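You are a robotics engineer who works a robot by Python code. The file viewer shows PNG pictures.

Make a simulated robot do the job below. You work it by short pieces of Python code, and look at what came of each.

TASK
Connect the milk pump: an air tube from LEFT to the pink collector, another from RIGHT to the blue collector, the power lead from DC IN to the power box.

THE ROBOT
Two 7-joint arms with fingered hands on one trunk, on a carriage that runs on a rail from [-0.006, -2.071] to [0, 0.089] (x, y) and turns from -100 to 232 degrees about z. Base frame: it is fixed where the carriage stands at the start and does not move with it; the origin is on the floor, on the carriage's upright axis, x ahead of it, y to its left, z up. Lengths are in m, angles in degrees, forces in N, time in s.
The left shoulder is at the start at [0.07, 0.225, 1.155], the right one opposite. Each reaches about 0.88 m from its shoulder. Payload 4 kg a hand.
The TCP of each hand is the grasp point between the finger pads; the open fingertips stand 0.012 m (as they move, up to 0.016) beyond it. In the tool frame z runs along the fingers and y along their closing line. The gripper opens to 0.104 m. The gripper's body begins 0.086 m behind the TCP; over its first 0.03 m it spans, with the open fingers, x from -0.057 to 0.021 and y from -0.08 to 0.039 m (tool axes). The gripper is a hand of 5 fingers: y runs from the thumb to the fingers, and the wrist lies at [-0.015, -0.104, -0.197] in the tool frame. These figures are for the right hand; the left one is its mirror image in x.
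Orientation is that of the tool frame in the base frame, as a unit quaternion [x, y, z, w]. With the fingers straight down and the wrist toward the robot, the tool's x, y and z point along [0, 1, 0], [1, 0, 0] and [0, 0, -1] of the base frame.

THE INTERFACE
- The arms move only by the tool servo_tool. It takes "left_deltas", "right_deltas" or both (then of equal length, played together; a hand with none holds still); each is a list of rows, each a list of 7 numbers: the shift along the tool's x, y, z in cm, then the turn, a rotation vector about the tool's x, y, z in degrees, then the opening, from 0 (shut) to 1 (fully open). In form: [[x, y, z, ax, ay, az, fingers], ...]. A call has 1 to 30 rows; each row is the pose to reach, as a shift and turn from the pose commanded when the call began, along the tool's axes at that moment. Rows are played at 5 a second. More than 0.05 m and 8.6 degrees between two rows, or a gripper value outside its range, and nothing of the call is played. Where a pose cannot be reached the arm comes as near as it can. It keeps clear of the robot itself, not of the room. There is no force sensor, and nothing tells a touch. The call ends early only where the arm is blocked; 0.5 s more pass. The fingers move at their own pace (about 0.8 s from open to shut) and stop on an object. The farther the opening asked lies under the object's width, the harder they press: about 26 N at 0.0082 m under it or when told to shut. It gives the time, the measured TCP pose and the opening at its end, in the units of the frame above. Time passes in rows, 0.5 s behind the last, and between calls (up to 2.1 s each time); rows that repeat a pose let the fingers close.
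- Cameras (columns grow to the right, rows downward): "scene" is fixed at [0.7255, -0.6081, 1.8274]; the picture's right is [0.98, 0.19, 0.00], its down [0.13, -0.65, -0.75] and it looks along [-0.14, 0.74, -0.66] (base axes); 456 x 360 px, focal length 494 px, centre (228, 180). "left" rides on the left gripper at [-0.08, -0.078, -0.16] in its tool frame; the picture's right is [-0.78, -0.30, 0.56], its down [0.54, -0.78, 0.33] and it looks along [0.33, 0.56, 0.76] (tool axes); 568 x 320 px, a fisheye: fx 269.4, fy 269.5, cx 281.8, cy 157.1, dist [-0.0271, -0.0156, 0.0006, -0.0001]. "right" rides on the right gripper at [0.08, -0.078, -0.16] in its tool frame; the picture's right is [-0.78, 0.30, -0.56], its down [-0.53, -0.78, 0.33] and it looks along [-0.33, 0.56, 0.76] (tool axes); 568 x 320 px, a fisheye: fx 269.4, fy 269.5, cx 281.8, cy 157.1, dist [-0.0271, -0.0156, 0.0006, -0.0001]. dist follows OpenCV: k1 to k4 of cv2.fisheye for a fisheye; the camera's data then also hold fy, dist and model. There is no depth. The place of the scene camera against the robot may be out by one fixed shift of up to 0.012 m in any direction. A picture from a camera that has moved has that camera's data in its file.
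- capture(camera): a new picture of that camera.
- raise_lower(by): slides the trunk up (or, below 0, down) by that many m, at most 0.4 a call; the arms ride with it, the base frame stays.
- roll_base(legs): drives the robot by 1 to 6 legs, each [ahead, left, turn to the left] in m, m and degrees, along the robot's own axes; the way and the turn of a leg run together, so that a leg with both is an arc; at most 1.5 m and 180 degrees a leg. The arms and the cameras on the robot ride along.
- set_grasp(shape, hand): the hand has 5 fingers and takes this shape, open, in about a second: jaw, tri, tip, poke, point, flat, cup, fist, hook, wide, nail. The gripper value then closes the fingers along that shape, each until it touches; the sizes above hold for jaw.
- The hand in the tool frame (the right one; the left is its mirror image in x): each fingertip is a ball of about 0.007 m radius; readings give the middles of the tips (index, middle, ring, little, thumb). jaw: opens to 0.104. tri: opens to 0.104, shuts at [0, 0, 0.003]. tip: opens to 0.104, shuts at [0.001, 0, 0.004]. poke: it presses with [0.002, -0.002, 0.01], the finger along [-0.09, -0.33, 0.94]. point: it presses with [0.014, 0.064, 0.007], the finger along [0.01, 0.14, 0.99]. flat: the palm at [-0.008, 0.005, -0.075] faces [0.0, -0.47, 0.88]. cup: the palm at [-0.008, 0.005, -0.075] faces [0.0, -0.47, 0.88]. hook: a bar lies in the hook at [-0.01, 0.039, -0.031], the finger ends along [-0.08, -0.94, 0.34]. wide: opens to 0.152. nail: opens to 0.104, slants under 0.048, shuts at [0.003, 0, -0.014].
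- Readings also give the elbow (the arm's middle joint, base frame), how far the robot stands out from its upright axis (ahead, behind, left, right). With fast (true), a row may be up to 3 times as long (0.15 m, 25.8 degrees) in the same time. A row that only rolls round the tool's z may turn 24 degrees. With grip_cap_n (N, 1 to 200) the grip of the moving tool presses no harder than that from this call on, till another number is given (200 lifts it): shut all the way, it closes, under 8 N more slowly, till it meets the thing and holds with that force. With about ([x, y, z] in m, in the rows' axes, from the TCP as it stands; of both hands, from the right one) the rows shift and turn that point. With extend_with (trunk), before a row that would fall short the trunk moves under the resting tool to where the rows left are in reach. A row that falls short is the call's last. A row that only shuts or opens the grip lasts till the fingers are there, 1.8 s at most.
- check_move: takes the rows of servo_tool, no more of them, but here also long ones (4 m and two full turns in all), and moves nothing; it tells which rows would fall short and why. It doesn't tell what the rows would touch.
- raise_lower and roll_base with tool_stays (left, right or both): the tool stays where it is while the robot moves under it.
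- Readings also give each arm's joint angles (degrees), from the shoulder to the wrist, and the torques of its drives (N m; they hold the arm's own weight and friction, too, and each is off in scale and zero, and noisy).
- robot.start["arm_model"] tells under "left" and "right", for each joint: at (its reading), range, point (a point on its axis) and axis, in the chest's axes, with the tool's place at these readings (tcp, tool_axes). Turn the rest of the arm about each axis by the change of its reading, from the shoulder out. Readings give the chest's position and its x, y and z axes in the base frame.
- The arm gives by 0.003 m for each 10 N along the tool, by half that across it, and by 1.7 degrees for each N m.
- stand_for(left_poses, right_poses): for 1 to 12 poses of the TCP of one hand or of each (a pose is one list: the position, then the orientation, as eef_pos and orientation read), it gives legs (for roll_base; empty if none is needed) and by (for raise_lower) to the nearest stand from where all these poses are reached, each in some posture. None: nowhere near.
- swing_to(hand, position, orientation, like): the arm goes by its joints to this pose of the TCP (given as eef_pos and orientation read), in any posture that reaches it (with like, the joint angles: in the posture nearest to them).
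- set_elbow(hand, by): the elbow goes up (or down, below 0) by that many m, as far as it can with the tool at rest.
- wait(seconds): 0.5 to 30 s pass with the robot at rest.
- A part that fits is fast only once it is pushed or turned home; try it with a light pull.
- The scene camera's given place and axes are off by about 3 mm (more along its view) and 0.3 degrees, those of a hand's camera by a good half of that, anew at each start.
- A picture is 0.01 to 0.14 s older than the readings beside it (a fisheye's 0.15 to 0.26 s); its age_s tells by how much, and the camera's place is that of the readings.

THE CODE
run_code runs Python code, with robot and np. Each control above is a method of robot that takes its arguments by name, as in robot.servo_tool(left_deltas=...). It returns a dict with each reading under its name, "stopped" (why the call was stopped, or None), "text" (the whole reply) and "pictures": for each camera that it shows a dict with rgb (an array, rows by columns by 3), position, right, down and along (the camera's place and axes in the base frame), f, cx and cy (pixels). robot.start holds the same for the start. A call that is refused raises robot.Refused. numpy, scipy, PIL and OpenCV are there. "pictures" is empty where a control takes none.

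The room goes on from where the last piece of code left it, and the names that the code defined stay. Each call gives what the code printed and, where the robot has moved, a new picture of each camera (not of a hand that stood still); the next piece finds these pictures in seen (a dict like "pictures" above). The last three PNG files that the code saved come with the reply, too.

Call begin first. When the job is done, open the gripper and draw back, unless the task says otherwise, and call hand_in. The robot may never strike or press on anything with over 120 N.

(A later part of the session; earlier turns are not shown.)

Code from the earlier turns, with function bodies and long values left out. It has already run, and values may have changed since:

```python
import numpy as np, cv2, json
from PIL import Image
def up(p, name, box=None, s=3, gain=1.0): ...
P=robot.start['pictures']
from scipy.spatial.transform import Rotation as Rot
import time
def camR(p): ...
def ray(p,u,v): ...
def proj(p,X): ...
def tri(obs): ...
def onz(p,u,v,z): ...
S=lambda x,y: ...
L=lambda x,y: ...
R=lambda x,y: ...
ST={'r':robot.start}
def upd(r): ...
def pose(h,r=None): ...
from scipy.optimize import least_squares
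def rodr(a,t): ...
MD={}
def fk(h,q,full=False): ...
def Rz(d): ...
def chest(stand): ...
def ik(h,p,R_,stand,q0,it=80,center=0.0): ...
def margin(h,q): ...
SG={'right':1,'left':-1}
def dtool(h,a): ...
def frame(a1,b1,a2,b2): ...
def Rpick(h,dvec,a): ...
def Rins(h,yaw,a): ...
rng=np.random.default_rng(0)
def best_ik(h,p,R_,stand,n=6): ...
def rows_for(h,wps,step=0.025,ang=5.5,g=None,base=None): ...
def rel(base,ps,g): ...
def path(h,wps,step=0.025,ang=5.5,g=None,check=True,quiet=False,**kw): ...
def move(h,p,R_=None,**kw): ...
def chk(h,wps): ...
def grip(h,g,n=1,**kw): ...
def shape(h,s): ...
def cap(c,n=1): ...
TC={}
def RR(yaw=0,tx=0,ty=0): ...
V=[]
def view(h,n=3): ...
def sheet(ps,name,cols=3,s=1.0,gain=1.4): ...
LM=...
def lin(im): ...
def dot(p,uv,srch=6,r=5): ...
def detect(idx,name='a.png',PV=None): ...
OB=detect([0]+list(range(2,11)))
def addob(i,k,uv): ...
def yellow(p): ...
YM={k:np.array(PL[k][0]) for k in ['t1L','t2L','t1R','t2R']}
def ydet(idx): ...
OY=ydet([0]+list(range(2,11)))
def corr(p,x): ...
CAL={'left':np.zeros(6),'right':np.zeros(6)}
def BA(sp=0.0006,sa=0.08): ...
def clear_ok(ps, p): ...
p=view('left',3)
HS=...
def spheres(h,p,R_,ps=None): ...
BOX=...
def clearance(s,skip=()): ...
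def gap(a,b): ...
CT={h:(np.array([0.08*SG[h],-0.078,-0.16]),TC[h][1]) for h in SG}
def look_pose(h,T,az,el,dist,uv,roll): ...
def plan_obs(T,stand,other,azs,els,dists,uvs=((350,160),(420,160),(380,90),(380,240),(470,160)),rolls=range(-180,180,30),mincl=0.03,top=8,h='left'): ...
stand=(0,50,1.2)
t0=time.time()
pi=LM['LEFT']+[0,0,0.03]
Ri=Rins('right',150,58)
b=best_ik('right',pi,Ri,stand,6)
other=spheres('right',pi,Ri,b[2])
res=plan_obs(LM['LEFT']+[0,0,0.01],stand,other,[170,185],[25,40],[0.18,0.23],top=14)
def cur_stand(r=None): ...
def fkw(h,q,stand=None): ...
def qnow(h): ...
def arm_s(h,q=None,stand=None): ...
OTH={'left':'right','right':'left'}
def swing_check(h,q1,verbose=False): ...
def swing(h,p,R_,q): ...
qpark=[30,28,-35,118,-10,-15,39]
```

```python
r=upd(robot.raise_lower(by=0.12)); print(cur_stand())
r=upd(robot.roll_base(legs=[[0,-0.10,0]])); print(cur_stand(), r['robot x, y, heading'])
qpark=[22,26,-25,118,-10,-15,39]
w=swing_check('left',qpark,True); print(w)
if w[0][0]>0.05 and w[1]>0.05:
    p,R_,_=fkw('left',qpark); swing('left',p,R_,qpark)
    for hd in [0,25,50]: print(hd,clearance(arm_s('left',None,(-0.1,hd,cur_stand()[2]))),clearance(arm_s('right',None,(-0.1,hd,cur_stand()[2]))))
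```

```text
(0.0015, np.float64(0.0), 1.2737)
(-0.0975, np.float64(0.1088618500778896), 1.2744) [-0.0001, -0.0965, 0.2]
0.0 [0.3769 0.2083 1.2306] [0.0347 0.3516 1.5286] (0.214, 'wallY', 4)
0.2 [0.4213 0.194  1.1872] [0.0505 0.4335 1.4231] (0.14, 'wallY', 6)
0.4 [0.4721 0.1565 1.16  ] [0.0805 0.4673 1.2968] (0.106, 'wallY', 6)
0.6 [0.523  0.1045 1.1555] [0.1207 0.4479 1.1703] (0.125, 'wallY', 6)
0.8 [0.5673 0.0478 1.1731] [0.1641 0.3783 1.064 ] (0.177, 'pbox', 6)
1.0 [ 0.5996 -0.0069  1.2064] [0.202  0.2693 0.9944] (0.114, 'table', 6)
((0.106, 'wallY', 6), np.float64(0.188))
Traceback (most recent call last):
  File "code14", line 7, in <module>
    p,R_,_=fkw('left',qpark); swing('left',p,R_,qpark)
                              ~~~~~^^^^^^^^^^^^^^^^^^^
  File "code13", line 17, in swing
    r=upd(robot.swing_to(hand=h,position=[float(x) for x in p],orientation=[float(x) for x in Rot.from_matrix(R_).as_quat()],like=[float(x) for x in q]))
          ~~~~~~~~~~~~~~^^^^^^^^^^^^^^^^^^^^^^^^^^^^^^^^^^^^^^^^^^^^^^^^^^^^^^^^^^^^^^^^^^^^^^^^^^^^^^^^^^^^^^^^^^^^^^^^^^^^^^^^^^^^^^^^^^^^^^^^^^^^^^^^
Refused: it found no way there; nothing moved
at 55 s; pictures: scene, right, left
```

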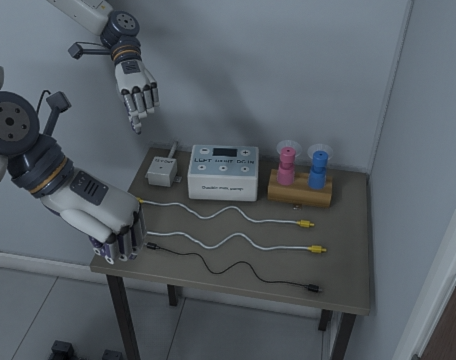

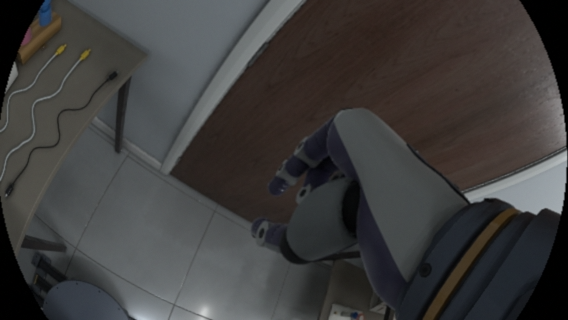

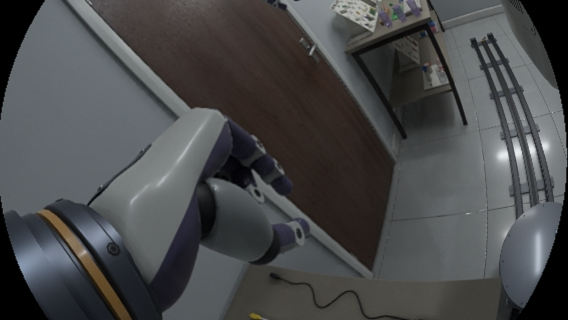

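```python
q0=qnow('left')
for t in [0.55,1.0]:
    q=q0+(np.array(qpark)-q0)*t; p,R_,_=fkw('left',q); swing('left',p,R_,q)
for hd in [0,25,50]: print(hd,clearance(arm_s('left',None,(-0.1,hd,cur_stand()[2]))),clearance(arm_s('right',None,(-0.1,hd,cur_stand()[2]))))
```

```text
left swung [0.5181, 0.113, 1.1477] [16.9, 77.8, -28.9, 120.8, 9.0, 14.9, 50.6] [0.1106, 0.458, 1.2019]
left swung [0.6088, -0.0134, 1.2037] [67.8, 52.1, -86.1, 118.2, -56.0, -47.2, 117.4] [0.278, 0.383, 1.1881]
0 (0.192, 'wallY', 6) (0.384, 'wallX', 1)
25 (0.119, 'wallY', 6) (0.381, 'wallX', 1)
50 (0.15, 'wallY', 6) (0.348, 'wallX', 6)
at 60 s; pictures: scene, left
```

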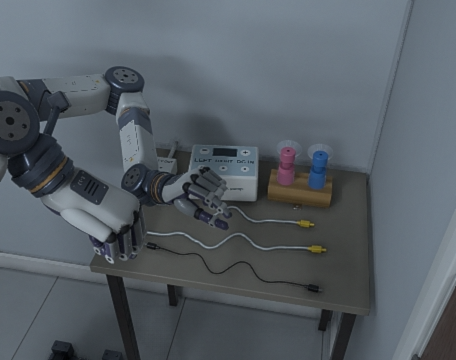

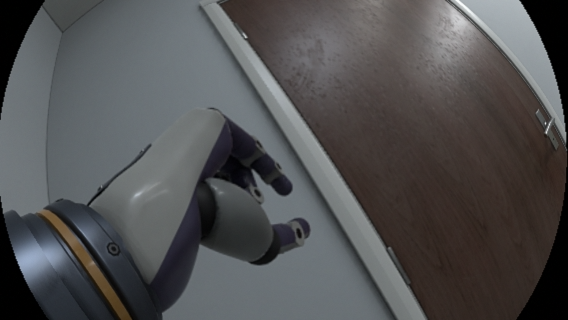

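```python
r=upd(robot.set_elbow(hand='left',by=-0.12)); print(r['left_joint angles'],r['left_elbow'],r['text'][:200])
r=upd(robot.roll_base(legs=[[0,0,50]])); print(cur_stand(), r['robot x, y, heading'])
for h in SG: print(h,pose(h)[0],qnow(h),r[h+'_elbow'],clearance(arm_s(h)))
```

```text
[36.4, 42.7, -46.9, 118.0, -49.6, -26.6, 93.4] [0.232, 0.347, 1.0763] clock: 61.5
left_eef_pos: [0.609, -0.0138, 1.204]
left_orientation: [0.683, 0.399, 0.344, 0.505]
left_width: 0.0208
left_shape: tip
left_fingertips: [[0.0003, 0.0172, 0.0038], [0.0089, -0.0039, -0.046
(-0.1008, np.float64(49.270064129452756), 1.2751) [0.001, -0.1, 49.4]
right [0.4047 0.2134 1.3095] [ 114.3   36.2  -76.3  109.2  -97.8   99.  -108.8] [0.524, -0.1194, 1.3985] (0.348, 'wallX', 6)
left [0.3337 0.4186 1.204 ] [ 36.4  42.7 -46.9 117.9 -49.8 -26.6  93.7] [-0.1825, 0.3704, 1.0749] (0.18, 'wallY', 1)
at 64 s; pictures: scene, right, left
```

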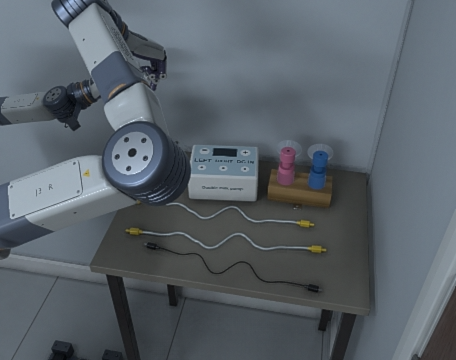

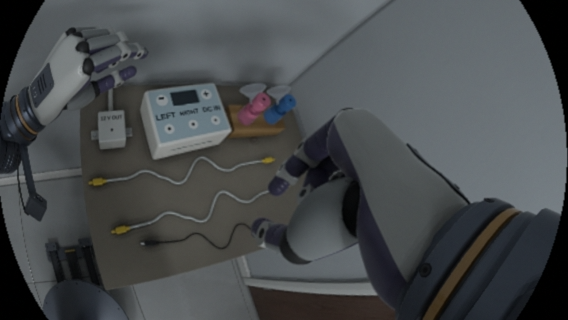

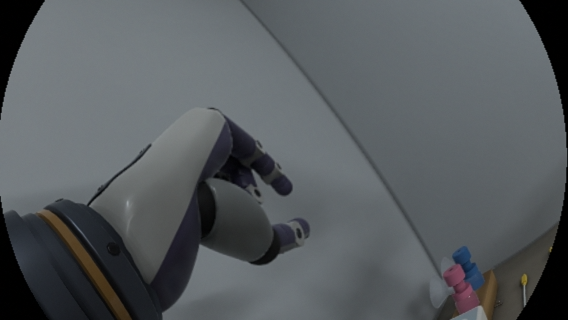

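```python
def roll_to(y,hd=None,**kw):
    y0,h0,_=cur_stand(); dy=y-y0; a=np.radians(h0)
    legs=[[float(dy*np.sin(a)),float(dy*np.cos(a)),0]] if abs(dy)>0.004 else []
    if hd is not None and abs(hd-h0)>1: legs.append([0,0,float(hd-h0)])
    r=upd(robot.roll_base(legs=legs,**kw)); print('stand',cur_stand()); return r
move('left',[0.22,0.38,1.27])
roll_to(0.0)
r=upd(robot.raise_lower(by=-0.06)); print(cur_stand())
for h in SG: print(h,pose(h)[0],qnow(h),r[h+'_elbow'],clearance(arm_s(h)))
view('right')
views=[([0.52,0.40,1.10],RR(60)),([0.50,0.43,1.03],RR(70,10,0)),([0.62,0.42,1.06],RR(55,15,0)),([0.70,0.42,1.08],RR(45,25,0))]
for p,R_ in views:
    t=chk('right',[(p,R_)])
    if not t.startswith('every'): print('skip',p,t[:300]); continue
    move('right',p,R_); view('right'); print(clearance(arm_s('right')),gap(arm_s('right'),arm_s('left')))
sheet(V[14:],'a.png')
```

```text
left at [0.2231 0.3799 1.2708] err mm [ 3.1 -0.1  0.8] deg 0.11 q [32.2, 65.3, -39.3, 140.8, -36.9, -34.8, 95.0] elbow [-0.2905, 0.3692, 1.1561]
stand (-0.0009, np.float64(49.39994822703328), 1.2748)
(0.0011, np.float64(49.404298643140834), 1.2141)
right [0.4028 0.3152 1.2508] [ 114.2   36.2  -76.2  109.3  -97.8   99.1 -108.8] [0.5271, -0.0181, 1.3386] (0.284, 'wallY', 1)
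left [0.2209 0.4809 1.211 ] [ 32.3  65.4 -39.3 140.7 -36.9 -34.8  95.1] [-0.296, 0.4709, 1.0955] (0.103, 'wallY', 6)
14 right cam in tool [ 0.0795 -0.0789 -0.1604] [ 0.09 -0.    0.12]
right at [0.5215 0.3995 1.0996] err mm [ 1.5 -0.5 -0.4] deg 0.17 q [95.4, 38.2, -83.7, 93.2, -111.6, 73.1, -133.1] elbow [0.5446, -0.0089, 1.2441]
15 right cam in tool [ 0.0792 -0.0785 -0.1603] [0.09 0.06 0.04]
(0.17, 'pump', 0) 0.18123970323024285
right at [0.5005 0.4304 1.031 ] err mm [0.5 0.4 1. ] deg 0.36 q [90.3, 29.1, -85.5, 79.9, -104.3, 71.4, -148.4] elbow [0.5283, 0.0458, 1.2213]
16 right cam in tool [ 0.0799 -0.0779 -0.1604] [-0.03  0.01  0.21]
(0.098, 'pump', 0) 0.15594208132260678
right at [0.6178 0.4201 1.0607] err mm [-2.2  0.1  0.7] deg 0.24 q [93.6, 25.2, -84.7, 53.7, -100.0, 77.4, -156.7] elbow [0.519, 0.0675, 1.2371]
17 right cam in tool [ 0.079  -0.079  -0.1599] [-0.09  0.1   0.05]
(0.08, 'pink', 0) 0.2757708374208017
skip [0.7, 0.42, 1.08] right hand would fall short: row 2 (row 2: joint 7 at its end (1 is at the shoulder); short by 0.036 m and 6.0 degrees; no clear posture reaches the last pose from here; it does with the tool turned by [29.0, -2.0, -9.0] degrees about the base axes; with extend_with the robot looks for a place from
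at 75 s; pictures: scene, right, left, a.png
```

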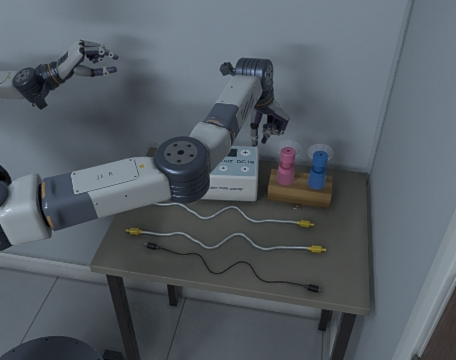

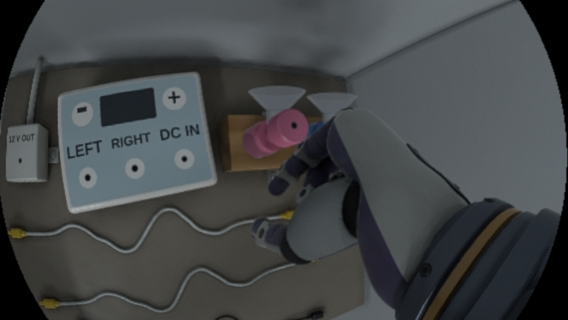

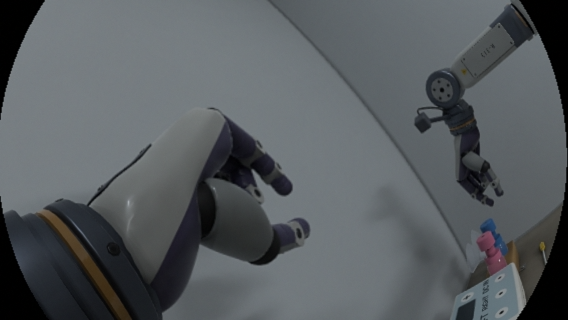

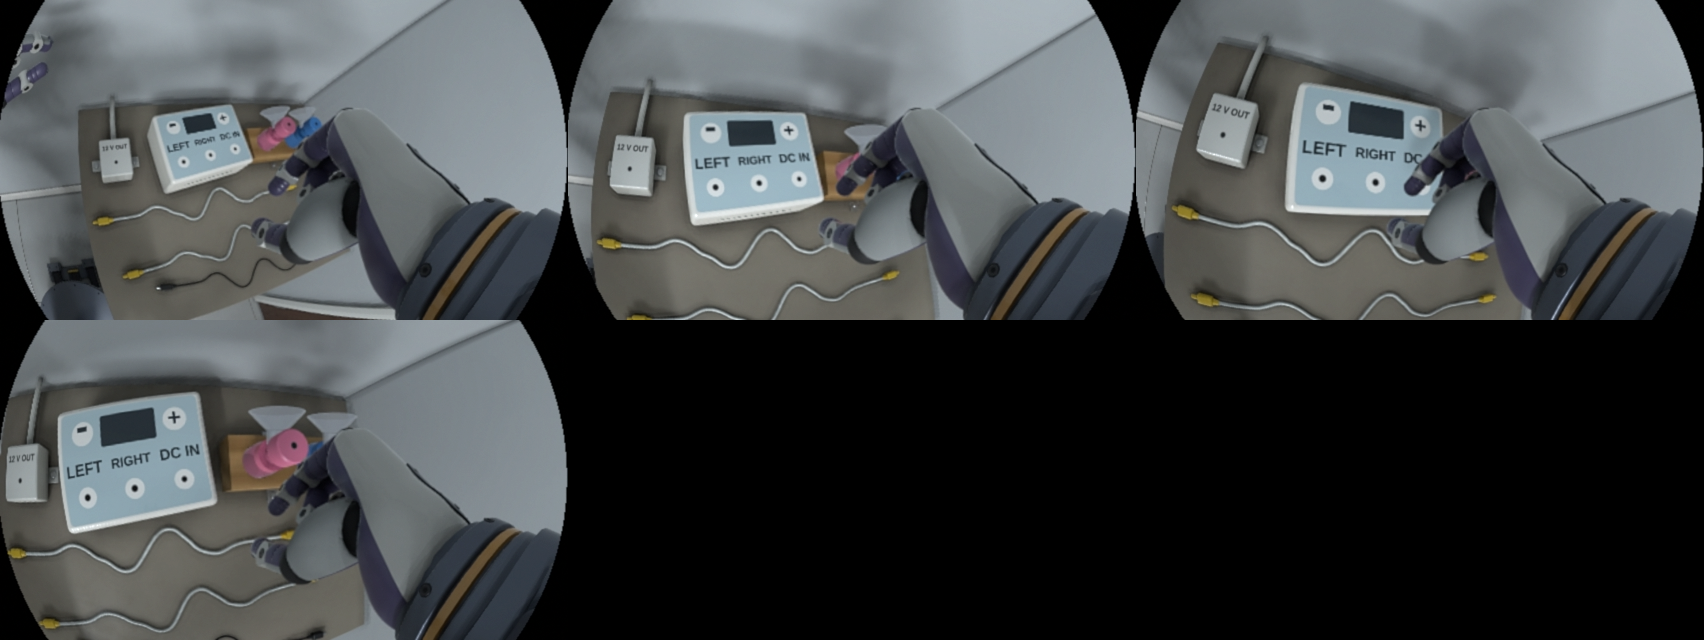

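```python
def all_ik(h,p,R_,stand=None,n=14):
    stand=stand or cur_stand(); out=[]
    for i in range(n):
        r=MD[h]['rng']; q0=r[:,0]+(r[:,1]-r[:,0])*(0.1+0.8*rng.random(7))
        q,e,ps=ik(h,np.array(p),R_,stand,q0,it=60,center=0.2)
        if e<1e-3 and not any(np.abs(q-o[0]).max()<12 for o in out): out.append((q,margin(h,q),ps))
    out.sort(key=lambda o:-o[1]); return out
def show_ik(h,p,R_,stand=None):
    o=all_ik(h,p,R_,stand)
    for q,m,ps in o[:6]: print('   ',q.round(0),round(m),'elbow',ps[3].round(2),clearance(spheres(h,np.array(p),R_,ps)[4:]))
    return o
print('pick'); show_ik('right',[0.27,0.378,0.83],Rpick('right',[-1,0,0],58))
print('pick high'); show_ik('right',[0.36,0.33,1.02],Rpick('right',[-1,0,0],58))
print('ins'); show_ik('right',LM['LEFT']+[0,0,0.03],Rins('right',140,58))
print('t1R'); show_ik('right',[0.764,0.375,0.83],Rpick('right',[1,0,0],-40),(0.08,55,1.2))
print('pink'); show_ik('right',LM['pink']+[0,0,0.03],Rins('right',20,-40),(0.08,55,1.2))
```

```text
pick
    [ 52.  33. -79.  98.  71. -38.  27.] 46 elbow [ 0.5  -0.02  1.03] (0.113, 'table', 0)
    [ 27.  21. -44.  98.  59. -62.  12.] 44 elbow [ 0.4  -0.04  0.93] (0.084, 'table', 4)
    [  78.   30. -114.   98.   78.  -15.   41.] 33 elbow [0.53 0.03 1.14] (0.113, 'table', 0)
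    [  87.   26. -127.   98. -109.    6. -124.] 20 elbow [0.52 0.06 1.19] (0.113, 'table', 0)
    [  90.   23. -132.   98.   36.   -2.   94.] 15 elbow [0.52 0.07 1.2 ] (0.113, 'table', 0)
    [  12.   -7.  -12.   98. -143.   88.  169.] 3 elbow [0.24 0.01 0.89] (0.052, 'table', 3)
pick high
    [ 47.  38. -39. 110.  82. -75.  22.] 34 elbow [ 0.51 -0.06  1.04] (0.219, 'table', 3)
    [ 60.  46. -57. 110.  91. -61.  23.] 34 elbow [ 0.54 -0.08  1.1 ] (0.265, 'table', 4)
    [  75.   51.  -77.  110.  -81.   49. -158.] 14 elbow [ 0.55 -0.09  1.16] (0.275, 'pump', 0)
ins
    [ 69.  40. -89. 103.  23. -26. -14.] 41 elbow [ 0.54 -0.03  1.12] (0.117, 'table', 1)
    [ 46.  35. -58. 103.  37. -37. -48.] 41 elbow [ 0.49 -0.04  1.02] (0.117, 'table', 1)
    [ 28.  17. -29. 103.  38. -53. -77.] 40 elbow [ 0.4  -0.02  0.93] (0.107, 'table', 3)
    [  31.   22.  -35.  103. -141.   49.  109.] 23 elbow [ 0.42 -0.03  0.95] (0.117, 'table', 1)
    [ 106.   26. -139.  103.  153.   28. -111.] 8 elbow [0.52 0.05 1.28] (0.117, 'table', 1)
t1R
    [ 47.  56. -66.  80.  11. -33.   9.] 64 elbow [ 0.54 -0.02  1.07] (0.026, 'table', 1)
    [ 35.  52. -47.  80.  14. -35.  -7.] 64 elbow [ 0.52 -0.03  1.03] (0.026, 'table', 1)
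    [ 25.  41. -23.  80.  16. -38. -28.] 64 elbow [ 0.48 -0.01  0.97] (0.026, 'table', 1)
    [ 64.  58. -92.  80.   7. -31.  27.] 55 elbow [ 0.55 -0.01  1.11] (0.026, 'table', 1)
    [ 21.  31.  -8.  80.  17. -42. -45.] 54 elbow [0.44 0.01 0.93] (0.026, 'table', 1)
    [ 23.  11.  17.  80.  13. -47. -75.] 34 elbow [0.37 0.09 0.9 ] (0.026, 'table', 1)
pink
    [ 79.  56. -82.  80.  61. -40.  85.] 64 elbow [0.56 0.02 1.16] (0.163, 'pink', 0)
    [ 66.  53. -62.  80.  56. -47.  78.] 64 elbow [0.56 0.02 1.12] (0.163, 'pink', 0)
    [ 45.  34. -16.  80.  38. -66.  58.] 49 elbow [0.5  0.08 1.01] (0.139, 'table', 2)
    [  81.   56.  -85.   80. -119.   39.  -94.] 45 elbow [0.56 0.02 1.17] (0.163, 'pink', 0)
    [ 44.  17.   7.  80.  22. -75.  40.] 40 elbow [0.44 0.15 0.98] (0.096, 'table', 2)
    [  59.   50.  -49.   80. -128.   52. -106.] 36 elbow [0.55 0.03 1.09] (0.163, 'pink', 0)
at 75 s; pictures: none, as the robot has not moved
```

```python
move('right',[0.55,0.30,1.20],RR(60))
Rp=Rpick('right',[-1,0,0],58)
q,e,ps=ik('right',np.array([0.48,0.32,1.15]),Rp,cur_stand(),[70,46,-60,100,90,-70,20],center=0.1); print(q,e)
print(swing_check('right',q,True))
swing('right',[0.48,0.32,1.15],Rp,q)
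print(clearance(arm_s('right')))
```

```text
right at [0.5488 0.3014 1.2001] err mm [-1.2  1.4  0.1] deg 0.6 q [105.5, 51.4, -79.0, 100.4, -100.0, 82.4, -140.4] elbow [0.5522, -0.0925, 1.2754]
[ 76.5643  47.8567 -52.9216  89.0427 108.3237 -78.3252  10.1429] 1.0260499217521151e-05
0.0 [0.5489 0.3014 1.2105] [ 0.5508 -0.0913  1.2782] (0.278, 'pink', 0)
0.2 [0.4066 0.3722 1.3098] [ 0.5539 -0.0836  1.2581] (0.237, 'wallY', 1)
0.4 [0.4656 0.3928 1.4579] [ 0.5558 -0.0776  1.237 ] (0.218, 'wallY', 0)
0.6 [0.6245 0.4092 1.4156] [ 0.5564 -0.0732  1.2151] (0.202, 'wallY', 0)
0.8 [0.6295 0.4009 1.2367] [ 0.5556 -0.0705  1.1926] (0.207, 'wallY', 1)
1.0 [0.4864 0.32   1.1602] [ 0.5534 -0.0697  1.1697] (0.238, 'pink', 1)
((0.199, 'wallY', 0), np.float64(0.194))
right swung [0.4808, 0.3197, 1.1496] [80.2, 49.9, -59.7, 89.3, 111.8, -74.5, 9.0] [0.5539, -0.0781, 1.191]
(0.239, 'pink', 1)
at 82 s; pictures: scene, right
```

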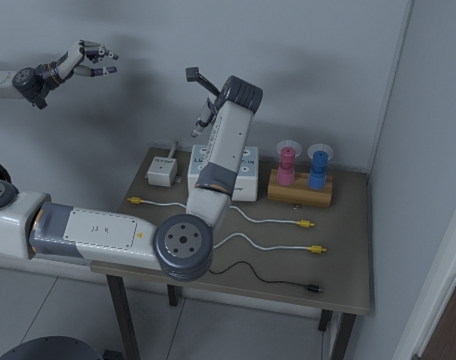

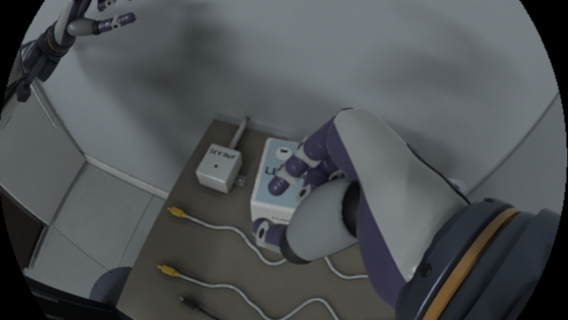

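```python
def go(h,wps,**kw):
    t=chk(h,wps)
    if not t.startswith('every'): print('NOT IN REACH',t[:500]); raise RuntimeError('reach')
    r=path(h,wps,**kw); print('   clear',clearance(arm_s(h)),round(gap(arm_s('right'),arm_s('left')),3)); return r
views=[([0.62,0.46,1.06],Rp),([0.50,0.46,1.0],Rp),([0.68,0.47,1.06],RR(100,25,0)),([0.70,0.50,1.04],Rins('right',130,20)),([0.56,0.47,1.02],Rins('right',130,30)),(LM['LEFT']+[0,0,0.06],Rins('right',140,58))]
for p,R_ in views:
    try: go('right',[(p,R_)]); view('right')
    except RuntimeError as e: print(e)
sheet(V[18:],'a.png')
```

```text
NOT IN REACH right hand would fall short: row 5 (row 5: the arm is stretched; short by 0.028 m and 0.0 degrees; no clear posture reaches the last pose from here; it does with the tool turned by [26.0, 0.0, -16.0] degrees about the base axes; with extend_with the robot looks for a place from which the rows are in reach)
right fingertips at the last pose, as now bent (base frame): [[0.617, 0.478, 1.058], [0.651, 0.457, 1.096], [0.67, 0.455, 1.096], [0.682, 0.454, 1.094], [0.617, 0.443, 1.059]]
reach
right at [0.4988 0.4585 0.9998] err mm [-1.2 -1.5 -0.2] deg 0.25 q [72.6, 25.5, -63.0, 55.5, 104.2, -67.3, -10.6] elbow [0.512, 0.0552, 1.1327]
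   clear (0.066, 'pump', 0) 0.271
18 right cam in tool [ 0.0803 -0.0789 -0.1615] [0.2  0.06 0.19]
NOT IN REACH right hand would fall short: row 2, 3, 4 (row 2: the arm is stretched; short by 0.018 m and 4.0 degrees; no clear posture reaches the last pose from here; with extend_with the robot looks for a place from which the rows are in reach)
right fingertips at the last pose, as now bent (base frame): [[0.678, 0.486, 1.05], [0.686, 0.49, 1.106], [0.701, 0.494, 1.115], [0.712, 0.497, 1.12], [0.683, 0.455, 1.066]]
reach
NOT IN REACH right hand would fall short: row 3, 4, 5 (row 3: the arm is stretched; short by 0.011 m and 3.0 degrees; no clear posture reaches the last pose from here; it does with the tool turned by [19.0, -23.0, 0.0] degrees about the base axes; with extend_with the robot looks for a place from which the rows are in reach)
right fingertips at the last pose, as now bent (base frame): [[0.69, 0.517, 1.038], [0.697, 0.495, 1.089], [0.708, 0.5, 1.103], [0.715, 0.505, 1.111], [0.712, 0.49, 1.039]]
reach
right at [0.5602 0.4715 1.0216] err mm [0.2 1.5 1.6] deg 0.38 q [76.8, 32.4, -70.3, 74.1, 83.3, -52.8, -54.5] elbow [0.5322, 0.0203, 1.1561]
   clear (0.086, 'pink', 0) 0.276
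19 right cam in tool [ 0.0812 -0.0798 -0.1597] [0.23 0.19 0.15]
right at [0.4518 0.4573 0.9779] err mm [-0.925   1.3029  1.1122] deg 0.16 q [58.7, 38.7, -71.0, 104.6, 35.5, -34.3, -34.9] elbow [0.522, -0.0379, 1.0777]
   clear (0.04, 'pump', 0) 0.207
20 right cam in tool [ 0.0817 -0.0791 -0.1599] [-0.03  0.11  0.19]
at 90 s; pictures: scene, right, a.png
```

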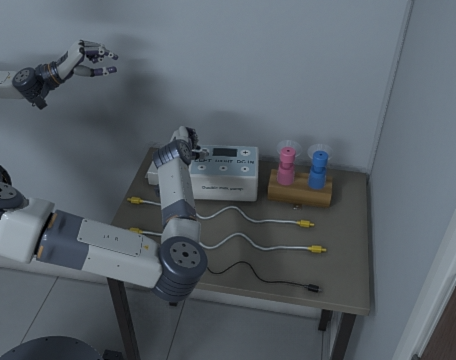

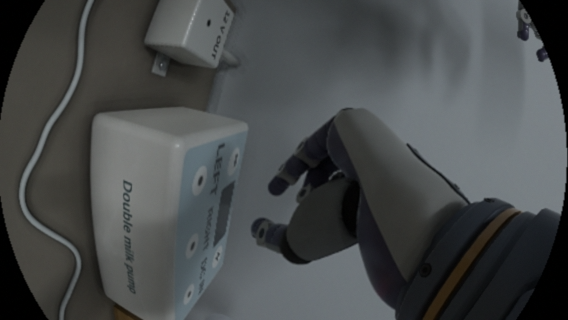

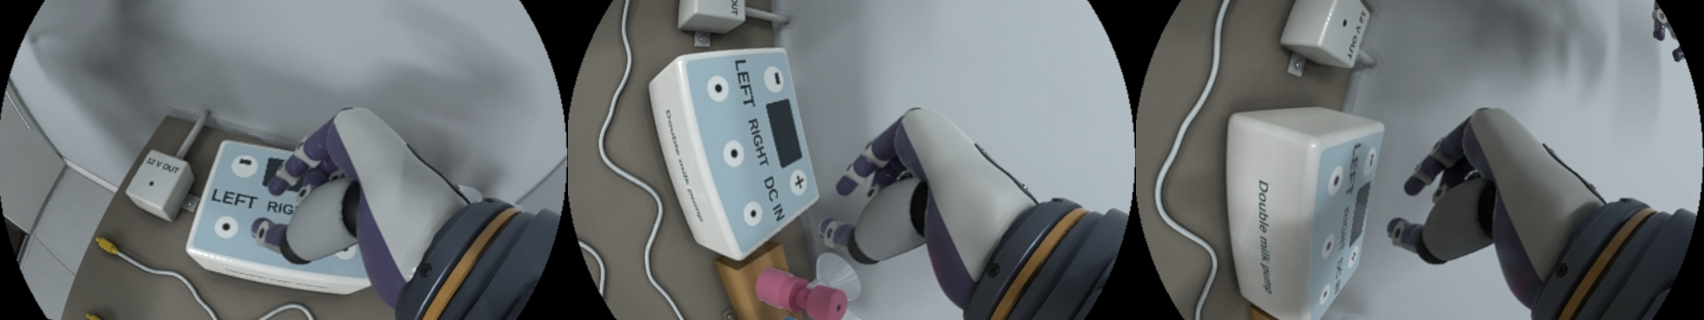

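```python
def sim(h,wps,q0=None,stand=None,skip=(),first=0):
    q=qnow(h) if q0 is None else q0; stand=stand or cur_stand(); o=arm_s(OTH[h]); w=(9,); gp=9; mg=999; emax=0
    for p,R_ in rows_for(h,wps,0.02,6):
        q,e,ps=ik(h,p,R_,stand,q,it=16,center=0.1); s=spheres(h,p,R_,ps); c=clearance(s[first:],skip); w=min(w,c,key=lambda x:x[0]); gp=min(gp,gap(s,o)); mg=min(mg,margin(h,q)); emax=max(emax,e)
    print('sim: clear',w,'gap',round(gp,3),'margin',round(mg),'err',round(emax,4),'q',q.round(0)); return w[0],gp
po,Ro=look_pose('left',LM['LEFT']+[0,0,0.01],187,25,0.23,(470,160),62); print(po)
w=sim('left',[(po+[-0.03,-0.02,0.06],Ro),(po,Ro)])
if min(w)>0.025:
    go('left',[(po+[-0.03,-0.02,0.06],Ro)]); print(ST['r']['left_elbow'])
```

```text
[0.4071 0.5384 1.045 ]
sim: clear (0.047, 'wallY', 6) gap 0.04 margin 6 err 0.0 q [ 55.  40. -67.  99. -26. -11.  58.]
left at [0.3796 0.5209 1.105 ] err mm [2.5082 2.4551 0.0161] deg 0.28 q [65.8, 47.2, -74.5, 109.8, -16.9, -17.9, 58.5] elbow [-0.1595, 0.5266, 1.1213]
   clear (0.047, 'wallY', 6) 0.066
[-0.1595, 0.5266, 1.1213]
at 92 s; pictures: scene, left
```

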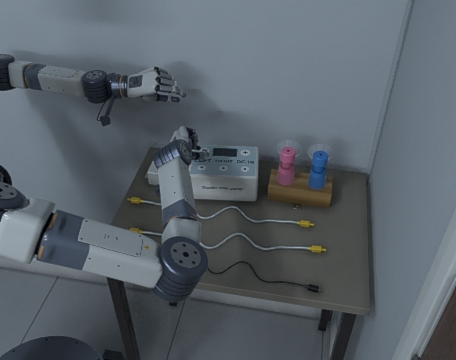

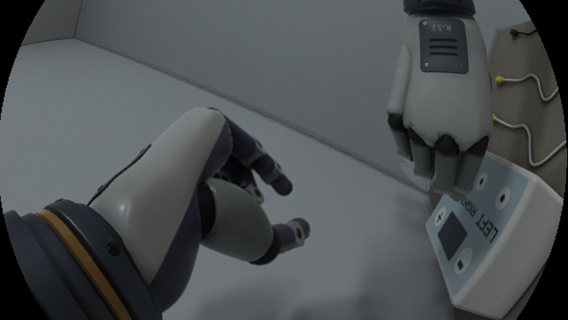

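```python
view('left')
def CV(p): return corr(p,CAL[p['cam']])
def detect(idx,name='a.png',srch=5):
    out={}; rowsim=[]
    for i in idx:
        p=V[i]; row=[]
        for k,X in LM.items():
            uv=proj(CV(p),X); dist=np.linalg.norm(X-p['position']); d=dot(p,uv,srch=srch,r=max(3,min(7,0.0045*p['f']/dist))) if np.all(np.isfinite(uv)) else None
            t=np.zeros((120,120,3),np.uint8)
            if d is not None:
                t=cv2.resize(cv2.getRectSubPix(p['rgb'],(30,30),(d[0],d[1])),(120,120),interpolation=cv2.INTER_CUBIC)
                cv2.circle(t,(60,60),1,(255,0,0),-1); out[(i,k)]=np.array(d[:2])
                cv2.putText(t,f"{i} {k}",(2,12),0,0.4,(255,255,0),1); cv2.putText(t,f"{d[0]-uv[0]:.1f} {d[1]-uv[1]:.1f}",(2,115),0,0.4,(255,255,0),1)
            row.append(t)
        rowsim.append(np.vstack(row))
    Image.fromarray(np.hstack(rowsim)).save(name); return out
O2=detect(list(range(14,22)))
```

```text
21 left cam in tool [-0.0811 -0.078  -0.1591] [ 0.03 -0.11 -0.06]
at 92 s; pictures: a.png
```

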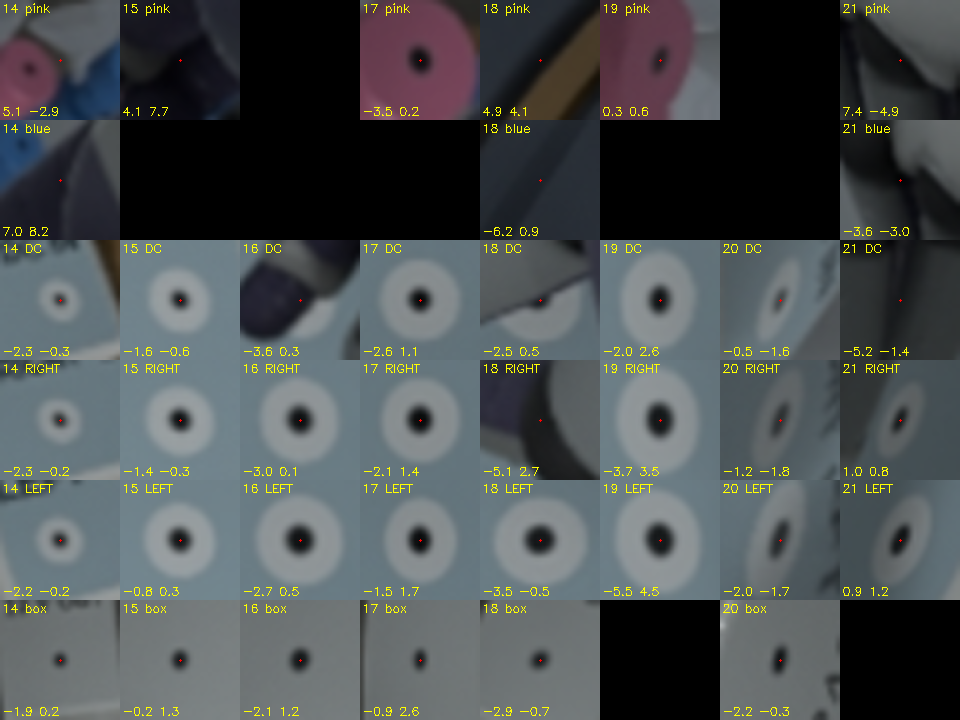

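```python
good={14:'DC RIGHT LEFT box',15:'DC RIGHT LEFT box',16:'RIGHT LEFT box',17:'pink DC RIGHT LEFT box',18:'LEFT box',19:'pink DC RIGHT LEFT',20:'DC RIGHT LEFT box',21:'RIGHT LEFT'}
for i,s in good.items():
    for k in s.split(): OB[(i,k)]=O2[(i,k)]
OY.update(ydet([11,12,13,14,15,16,17,18]))
DV=BA(0.0008,0.1)
for i,d in DV.items(): print(i,(d[:3]*1000).round(1),np.degrees(d[3:]).round(2))
```

```text
left [ 0.41  1.42 -0.78] [-0.09  0.11 -0.03] +- [0.79 0.83 0.7 ] [0.11 0.12 0.09]
right [ 2.23 -0.29 -1.47] [-0.2   0.21  0.35] +- [0.84 0.82 0.78] [0.12 0.12 0.1 ]
pink [0.6919 0.4967 0.9807] [0.71 0.64 0.84]
blue [0.7818 0.4965 0.9809] [0.92 0.77 1.05]
DC [0.5755 0.4711 0.9172] [0.58 0.58 0.7 ]
RIGHT [0.5141 0.4632 0.9168] [0.55 0.56 0.67]
LEFT [0.4527 0.4554 0.9164] [0.54 0.55 0.65]
box [0.3175 0.4864 0.8692] [0.62 0.62 0.8 ]
t1L [0.2696 0.3781 0.8277] [0.98 0.84 2.28]
t2L [0.3067 0.2592 0.8266] [0.76 0.9  1.98]
t1R [0.7631 0.3747 0.8278] [1.18 0.93 1.53]
t2R [0.7995 0.2872 0.8283] [1.3  1.09 1.57]
rms 0.09081027145495504 0.5820676738835219 bad [(17, 't1R', array([ 4.7, -0.7]))]
view offsets rms mm [0.46 0.55 0.46] deg [0.042 0.05  0.165]
0 [ 0.1 -0.  -0.3] [0.05 0.02 0.07]
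2 [-0.6 -0.4 -1. ] [ 0.07 -0.06  0.01]
3 [ 0.8 -0.1  0.3] [-0.02  0.07 -0.02]
4 [-0.1  0.6 -0.1] [-0.03  0.01  0.03]
5 [-0.7 -0.7  0.1] [ 0.05 -0.04 -0.  ]
6 [0.4 0.8 0.1] [-0.02  0.04  0.03]
7 [ 0.4  0.4 -0.3] [-0.06  0.03 -0.02]
8 [-0.4  0.2  0.4] [-0.01 -0.07 -0.03]
9 [-0.2 -0.2 -0.2] [ 0.01 -0.02  0.01]
10 [ 0.4 -0.3  0.2] [0.03 0.05 0.  ]
11 [-0.3 -0.2  0.5] [-0.01 -0.02 -0.02]
12 [ 0.   0.5 -0.1] [-0.03  0.01  0.02]
13 [ 0.6  0.3 -0.4] [-0.08  0.09 -0.05]
14 [0.3 0.3 0.2] [-0.01  0.06 -0.07]
15 [-0.2  0.2 -1.1] [-0.06 -0.08  0.05]
16 [ 0.1 -0.1  0.1] [ 0.02  0.02 -0.07]
17 [ 0.3 -0.4 -0.1] [0.04 0.02 0.04]
18 [0.5 0.4 0.5] [-0.06  0.05 -0.1 ]
19 [ 0.2 -1.5  0.7] [ 0.04 -0.    0.74]
20 [-1.   0.8 -0.7] [-0.01 -0.05 -0.01]
21 [-0.5 -0.8  0.6] [ 0.03 -0.08 -0.04]
at 92 s; pictures: none, as the robot has not moved
```

```python
from scipy.optimize import minimize
DIM={'y':dict(w=0.013,h=0.013,L=0.024,r=0.0033,l=0.012,r1=0.0052,r2=0.0038,s=0.012),'k':dict(w=0.012,h=0.012,L=0.024,r=0.0028,l=0.010,r1=0.004,r2=0.0028,s=0.011)}
def parts(D):
    # plug frame: x toward the nose, origin in the middle of the body
    a=np.linspace(0,2*np.pi,16,endpoint=False); c=lambda x,r:np.stack([np.full(16,x),r*np.cos(a),r*np.sin(a)],1)
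    b=np.array([[sx*D['L']/2,sy*D['w']/2,sz*D['h']/2] for sx in(-1,1) for sy in(-1,1) for sz in(-1,1)])
    bv=0.0007; bb=np.vstack([b-np.sign(b)*bv*np.array(m) for m in([0,1,1],[1,0,1],[1,1,0])])
    return [bb,np.vstack([c(D['L']/2,D['r']),c(D['L']/2+D['l']-0.0008,D['r']),c(D['L']/2+D['l'],D['r']-0.0008)]),np.vstack([c(-D['L']/2,D['r1']),c(-D['L']/2-D['s'],D['r2'])])]
def hull_sd(pts,XY):
    hl=cv2.convexHull(pts.astype(np.float32),returnPoints=False).ravel(); v=pts[hl]; e=np.roll(v,-1,0)-v; n=np.stack([e[:,1],-e[:,0]],1); n/=np.linalg.norm(n,axis=1)[:,None]+1e-12
    if ((v.mean(0)-v[0])@n[0])>0: n=-n
    return (XY@n.T-(n*v).sum(1)).max(1)
def render_sd(p,c,Rm,D,XY,which=(0,1,2)):
    pr=parts(D); return np.min([hull_sd(proj(p,pr[i]@Rm.T+c),XY) for i in which],0)
def alpha_y(rgb):
    a=rgb.astype(float); s=((a[...,0]+a[...,1])/2-a[...,2])/(a[...,:2].max(2)+12)
    s=np.where(a[...,1]>0.6*a[...,0],s,0)
    return np.clip((s-0.2)/(0.62-0.2),0,1)
def overlay(p,c,Rm,D,half=32,s=8,gain=1.5,extra=()):
    uv=proj(p,c); u0,v0=int(uv[0])-half,int(uv[1])-half
    im=np.pad(p['rgb'],((200,200),(200,200),(0,0)))[v0+200:v0+200+2*half,u0+200:u0+200+2*half]
    im=cv2.resize(np.clip(im*gain,0,255).astype(np.uint8),None,fx=s,fy=s,interpolation=cv2.INTER_CUBIC)
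    T=lambda x:((np.atleast_2d(x)-[u0,v0]+0.5)*s-0.5)
    if Rm is not None:
        for pr in parts(D):
            hl=cv2.convexHull(T(proj(p,pr@Rm.T+c)).astype(np.float32)); cv2.polylines(im,[(hl*16).astype(np.int32)],True,(255,0,0),1,cv2.LINE_AA,4)
    for X in extra:
        q=T(proj(p,X))[0]; cv2.drawMarker(im,(int(round(q[0])),int(round(q[1]))),(0,255,0),cv2.MARKER_CROSS,10,1)
    return im
def patch(p,c,rad=0.036):
    uv=proj(p,c); half=int(rad*p['f']/np.linalg.norm(c-p['position']))+4; H,W=p['rgb'].shape[:2]
    yy,xx=np.mgrid[max(0,int(uv[1])-half):min(H,int(uv[1])+half),max(0,int(uv[0])-half):min(W,int(uv[0])+half)]
    return yy.ravel(),xx.ravel()
def VC(i): return corr(V[i],CAL[V[i]['cam']]+DV.get(i,np.zeros(6)))
def fit_table(ps,c0,yaw0,D,free=(),afun=alpha_y,zfix=None,which=(0,1,2)):
    dat=[]
    for p in ps:
        yy,xx=patch(p,c0); dat.append((p,np.stack([xx,yy],1).astype(float),afun(p['rgb'])[yy,xx]))
    def un(x):
        D2=dict(D); 
        for j,k in enumerate(free): D2[k]=x[4+j]/1000
        c=x[:3]/1000
        if zfix: c=np.r_[c[:2],zfix]
        return c,Rz(x[3]),D2
    def f(x,sg):
        c,Rm,D2=un(x); return np.concatenate([1/(1+np.exp(np.clip(render_sd(p,c,Rm,D2,XY,which)/sg,-30,30)))-a for p,XY,a in dat])
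    x=np.r_[c0*1000,yaw0,[D[k]*1000 for k in free]]
    for sg in (1.5,0.5): x=least_squares(f,x,args=(sg,),diff_step=None,x_scale=1.0,max_nfev=30).x
    return (*un(x),x[3])
ps=[VC(i) for i in (11,12,13,8,16,14)]
c,Rm,D2,yaw=fit_table(ps,YM['t2L'],180,DIM['y'],free=('w','h','L','r','l','r1','r2','s'))
print(c,yaw,{k:round(v*1000,2) for k,v in D2.items()})
sheet([overlay(p,c,Rm,D2,gain=1) for p in ps],'a.png')
```

```text
[0.3062 0.2592 0.826 ] 183.1035503680876 {'w': np.float64(13.85), 'h': np.float64(9.85), 'L': np.float64(24.61), 'r': np.float64(3.18), 'l': np.float64(11.7), 'r1': np.float64(6.01), 'r2': np.float64(3.39), 's': np.float64(9.49)}
at 92 s; pictures: a.png
```

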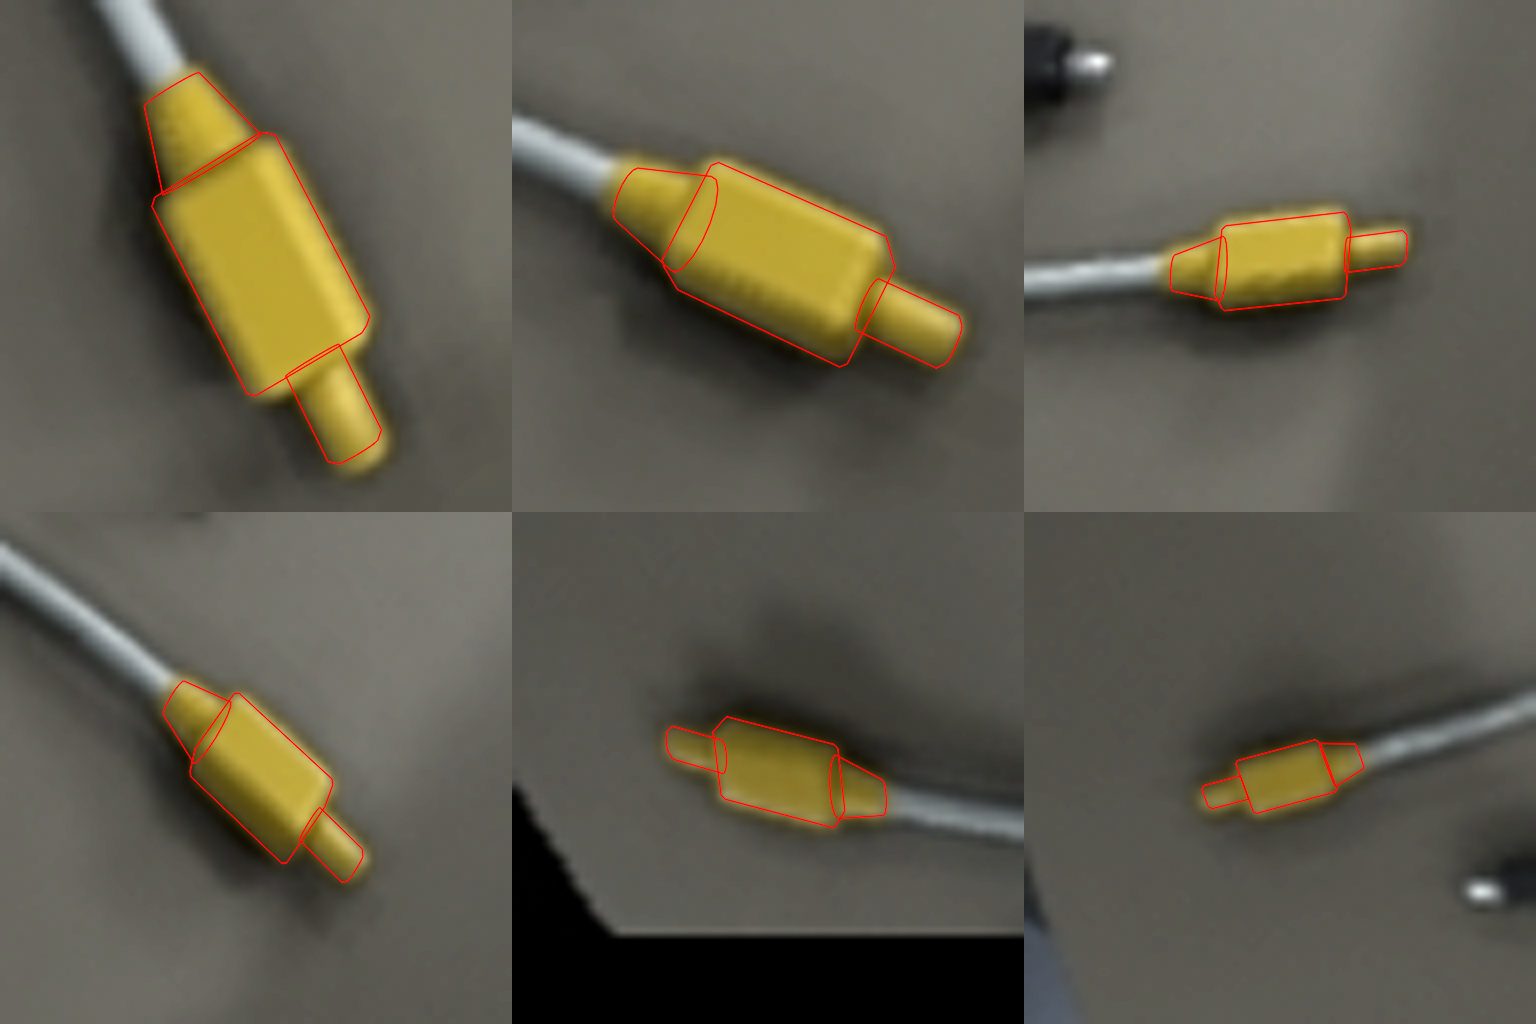

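```python
def parts(D):
    a=np.linspace(0,2*np.pi,16,endpoint=False); c=lambda x,r:np.stack([np.full(16,x),r*np.cos(a),r*np.sin(a)],1)
    b=np.array([[sx*D['L']/2,sy*D['w']/2,sz*D['h']/2] for sx in(-1,1) for sy in(-1,1) for sz in(-1,1)])
    bv=D.get('bv',0.002); dirs=np.array([[1,0,0],[0,1,0],[0,0,1],[0,.707,.707],[.707,0,.707],[.707,.707,0],[.577,.577,.577]])
    bb=np.vstack([b-np.sign(b)*bv*(1-m) for m in dirs])
    return [bb,np.vstack([c(D['L']/2,D['r']),c(D['L']/2+D['l']-0.0012,D['r']),c(D['L']/2+D['l'],D['r']-0.0012)]),np.vstack([c(-D['L']/2,D['r1']),c(-D['L']/2-D['s'],D['r2'])])]
DIM['y']=dict(w=0.014,h=0.012,L=0.0245,r=0.0032,l=0.012,r1=0.0052,r2=0.0036,s=0.010,bv=0.002)
c,Rm,D2,yaw=fit_table(ps,YM['t2L'],183,DIM['y'],free=('w','h','L','r','l'))
print(c,yaw,{k:round(v*1000,2) for k,v in D2.items()})
move('left',pose('left')[0]+[-0.10,-0.02,0.08])
Rp=Rpick('right',[-1,0,0],58)
go('right',[([0.40,0.38,1.0],Rins('right',120,30)),([0.30,0.365,0.95],Rp),([0.275,0.375,0.885],Rp)])
upd(robot.wait(seconds=0.5)); p=view('right',4)
c1,Rm1,_,yaw1=fit_table([VC(len(V)-1)]+[VC(i) for i in (8,16,14,0)],YM['t1L'],180,D2)
print(c1,yaw1)
sheet([overlay(VC(i),c1,Rm1,D2,gain=1) for i in (len(V)-1,8,16)],'a.png')
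```

```text
[0.3058 0.2591 0.826 ] 183.04416647738284 {'w': np.float64(14.1), 'h': np.float64(11.85), 'L': np.float64(24.68), 'r': np.float64(3.17), 'l': np.float64(11.49), 'r1': 5.2, 'r2': 3.6, 's': 10.0, 'bv': 2.0}
left at [0.2756 0.4985 1.1865] err mm [-4.  -2.4  1.5] deg 0.15 q [81.7, 67.0, -81.1, 128.9, -2.3, -19.5, 58.2] elbow [-0.2588, 0.5149, 1.1941]
right at [0.2735 0.376  0.8828] err mm [-1.5  1.  -2.2] deg 0.3 q [40.2, 29.3, -56.0, 103.6, 66.4, -57.4, 23.6] elbow [0.4625, -0.0359, 0.9879]
   clear (0.045, 'pbox', 1) 0.172
22 right cam in tool [ 0.0806 -0.0783 -0.1611] [ 0.06 -0.05  0.21]
[0.2667 0.3785 0.8268] 181.4136244229555
at 99 s; pictures: scene, right, left, a.png
```

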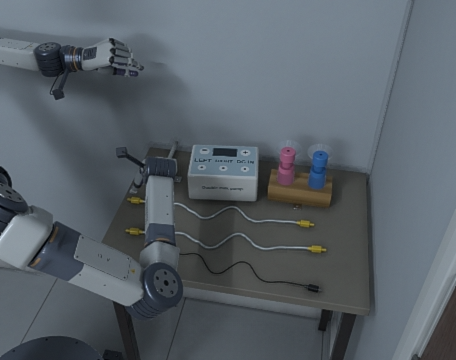

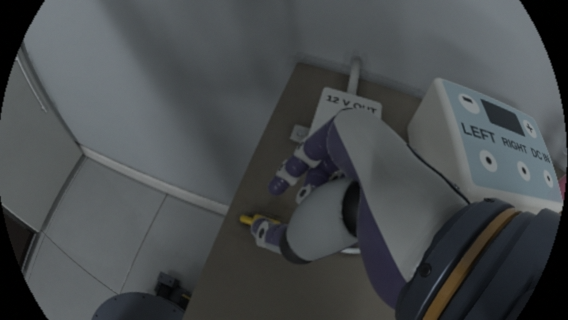

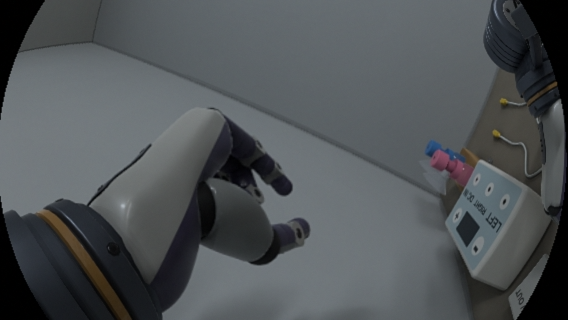

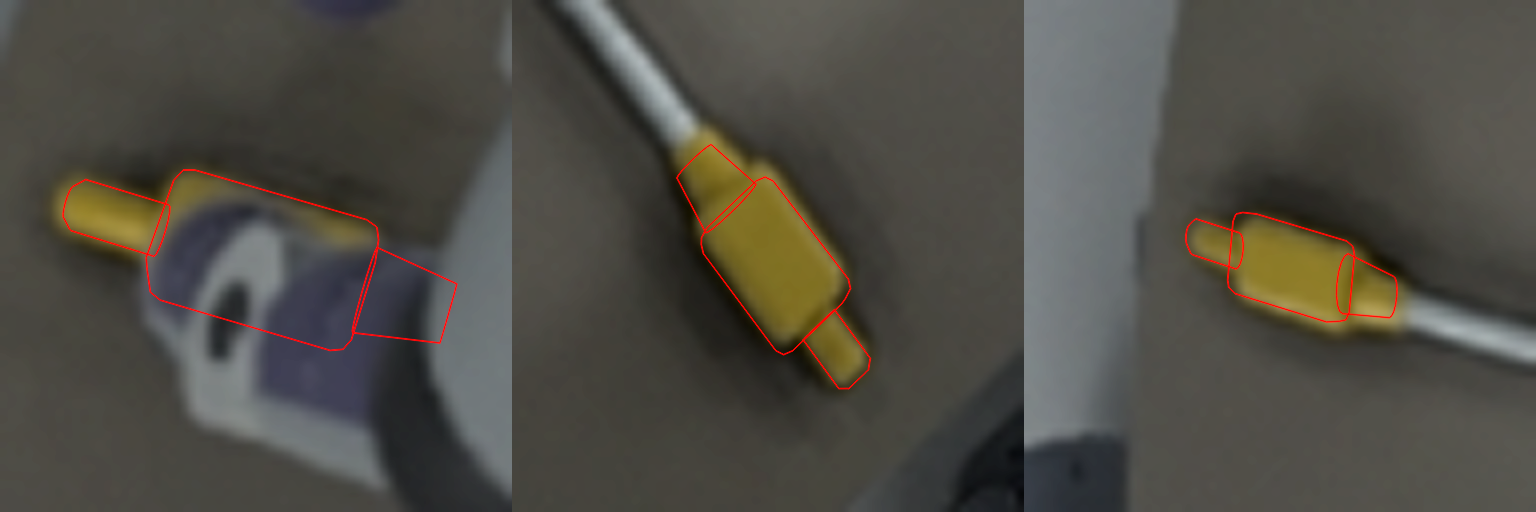

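```python
DIM['y']=dict(w=0.014,h=0.012,L=0.0245,r=0.0032,l=0.012,r1=0.0052,r2=0.0036,s=0.010,bv=0.002); DY=DIM['y']
c1,Rm1,_,yaw1=fit_table([VC(i) for i in (8,16,14,0,15)],YM['t1L'],180,DY); print(c1,yaw1)
ZT=0.8205
A=58
def pick_pose(c,yaw,a,back=0.001,lift=0.0):
    d=Rz(yaw)[:,0]; R_=Rpick('right',d,a)
    ball=np.r_[c[:2]-d[:2]*back,ZT+0.0072+lift]
    return ball-R_@np.array([0,0,0.0038]),R_
pp,Rp=pick_pose(c1,yaw1,A); print(pp)
grip('right',0.30)
go('right',[(pp+[0,0,0.018],Rp)],step=0.012)
upd(robot.wait(seconds=0.5)); p=view('right',4); print(ST['r']['right_fingertips'])
def tips(h='right'):
    p0,R0=pose(h); return np.array(ST['r'][h+'_fingertips'])@R0.T+p0
print(tips())
sheet([overlay(CV(p),c1,Rm1,DY,half=60,s=8,gain=1,extra=tips()[[0,4]])],'a.png',1)
```

```text
[0.2684 0.3781 0.825 ] 180.57825881459436
[0.2714 0.3782 0.8309]
right at [0.2723 0.3774 0.8493] err mm [ 0.8545 -0.7558  0.3774] deg 0.37 q [37.6, 28.5, -57.2, 100.2, 65.5, -54.1, 20.2] elbow [0.4511, -0.0397, 0.9754]
   clear (0.014, 'table', 0) 0.188
23 right cam in tool [ 0.0809 -0.0792 -0.1606] [0.03 0.06 0.07]
[[0.0006, 0.0229, 0.0039], [-0.0087, -0.0036, -0.0471], [-0.0244, -0.0073, -0.0561], [-0.0358, -0.0075, -0.0606], [-0.0002, -0.0229, 0.0028]]
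[[0.2699 0.4005 0.8466]
 [0.3049 0.3741 0.8848]
 [0.323  0.3705 0.8841]
 [0.3351 0.3703 0.8819]
 [0.2712 0.3547 0.8472]]
at 101 s; pictures: scene, right, a.png
```

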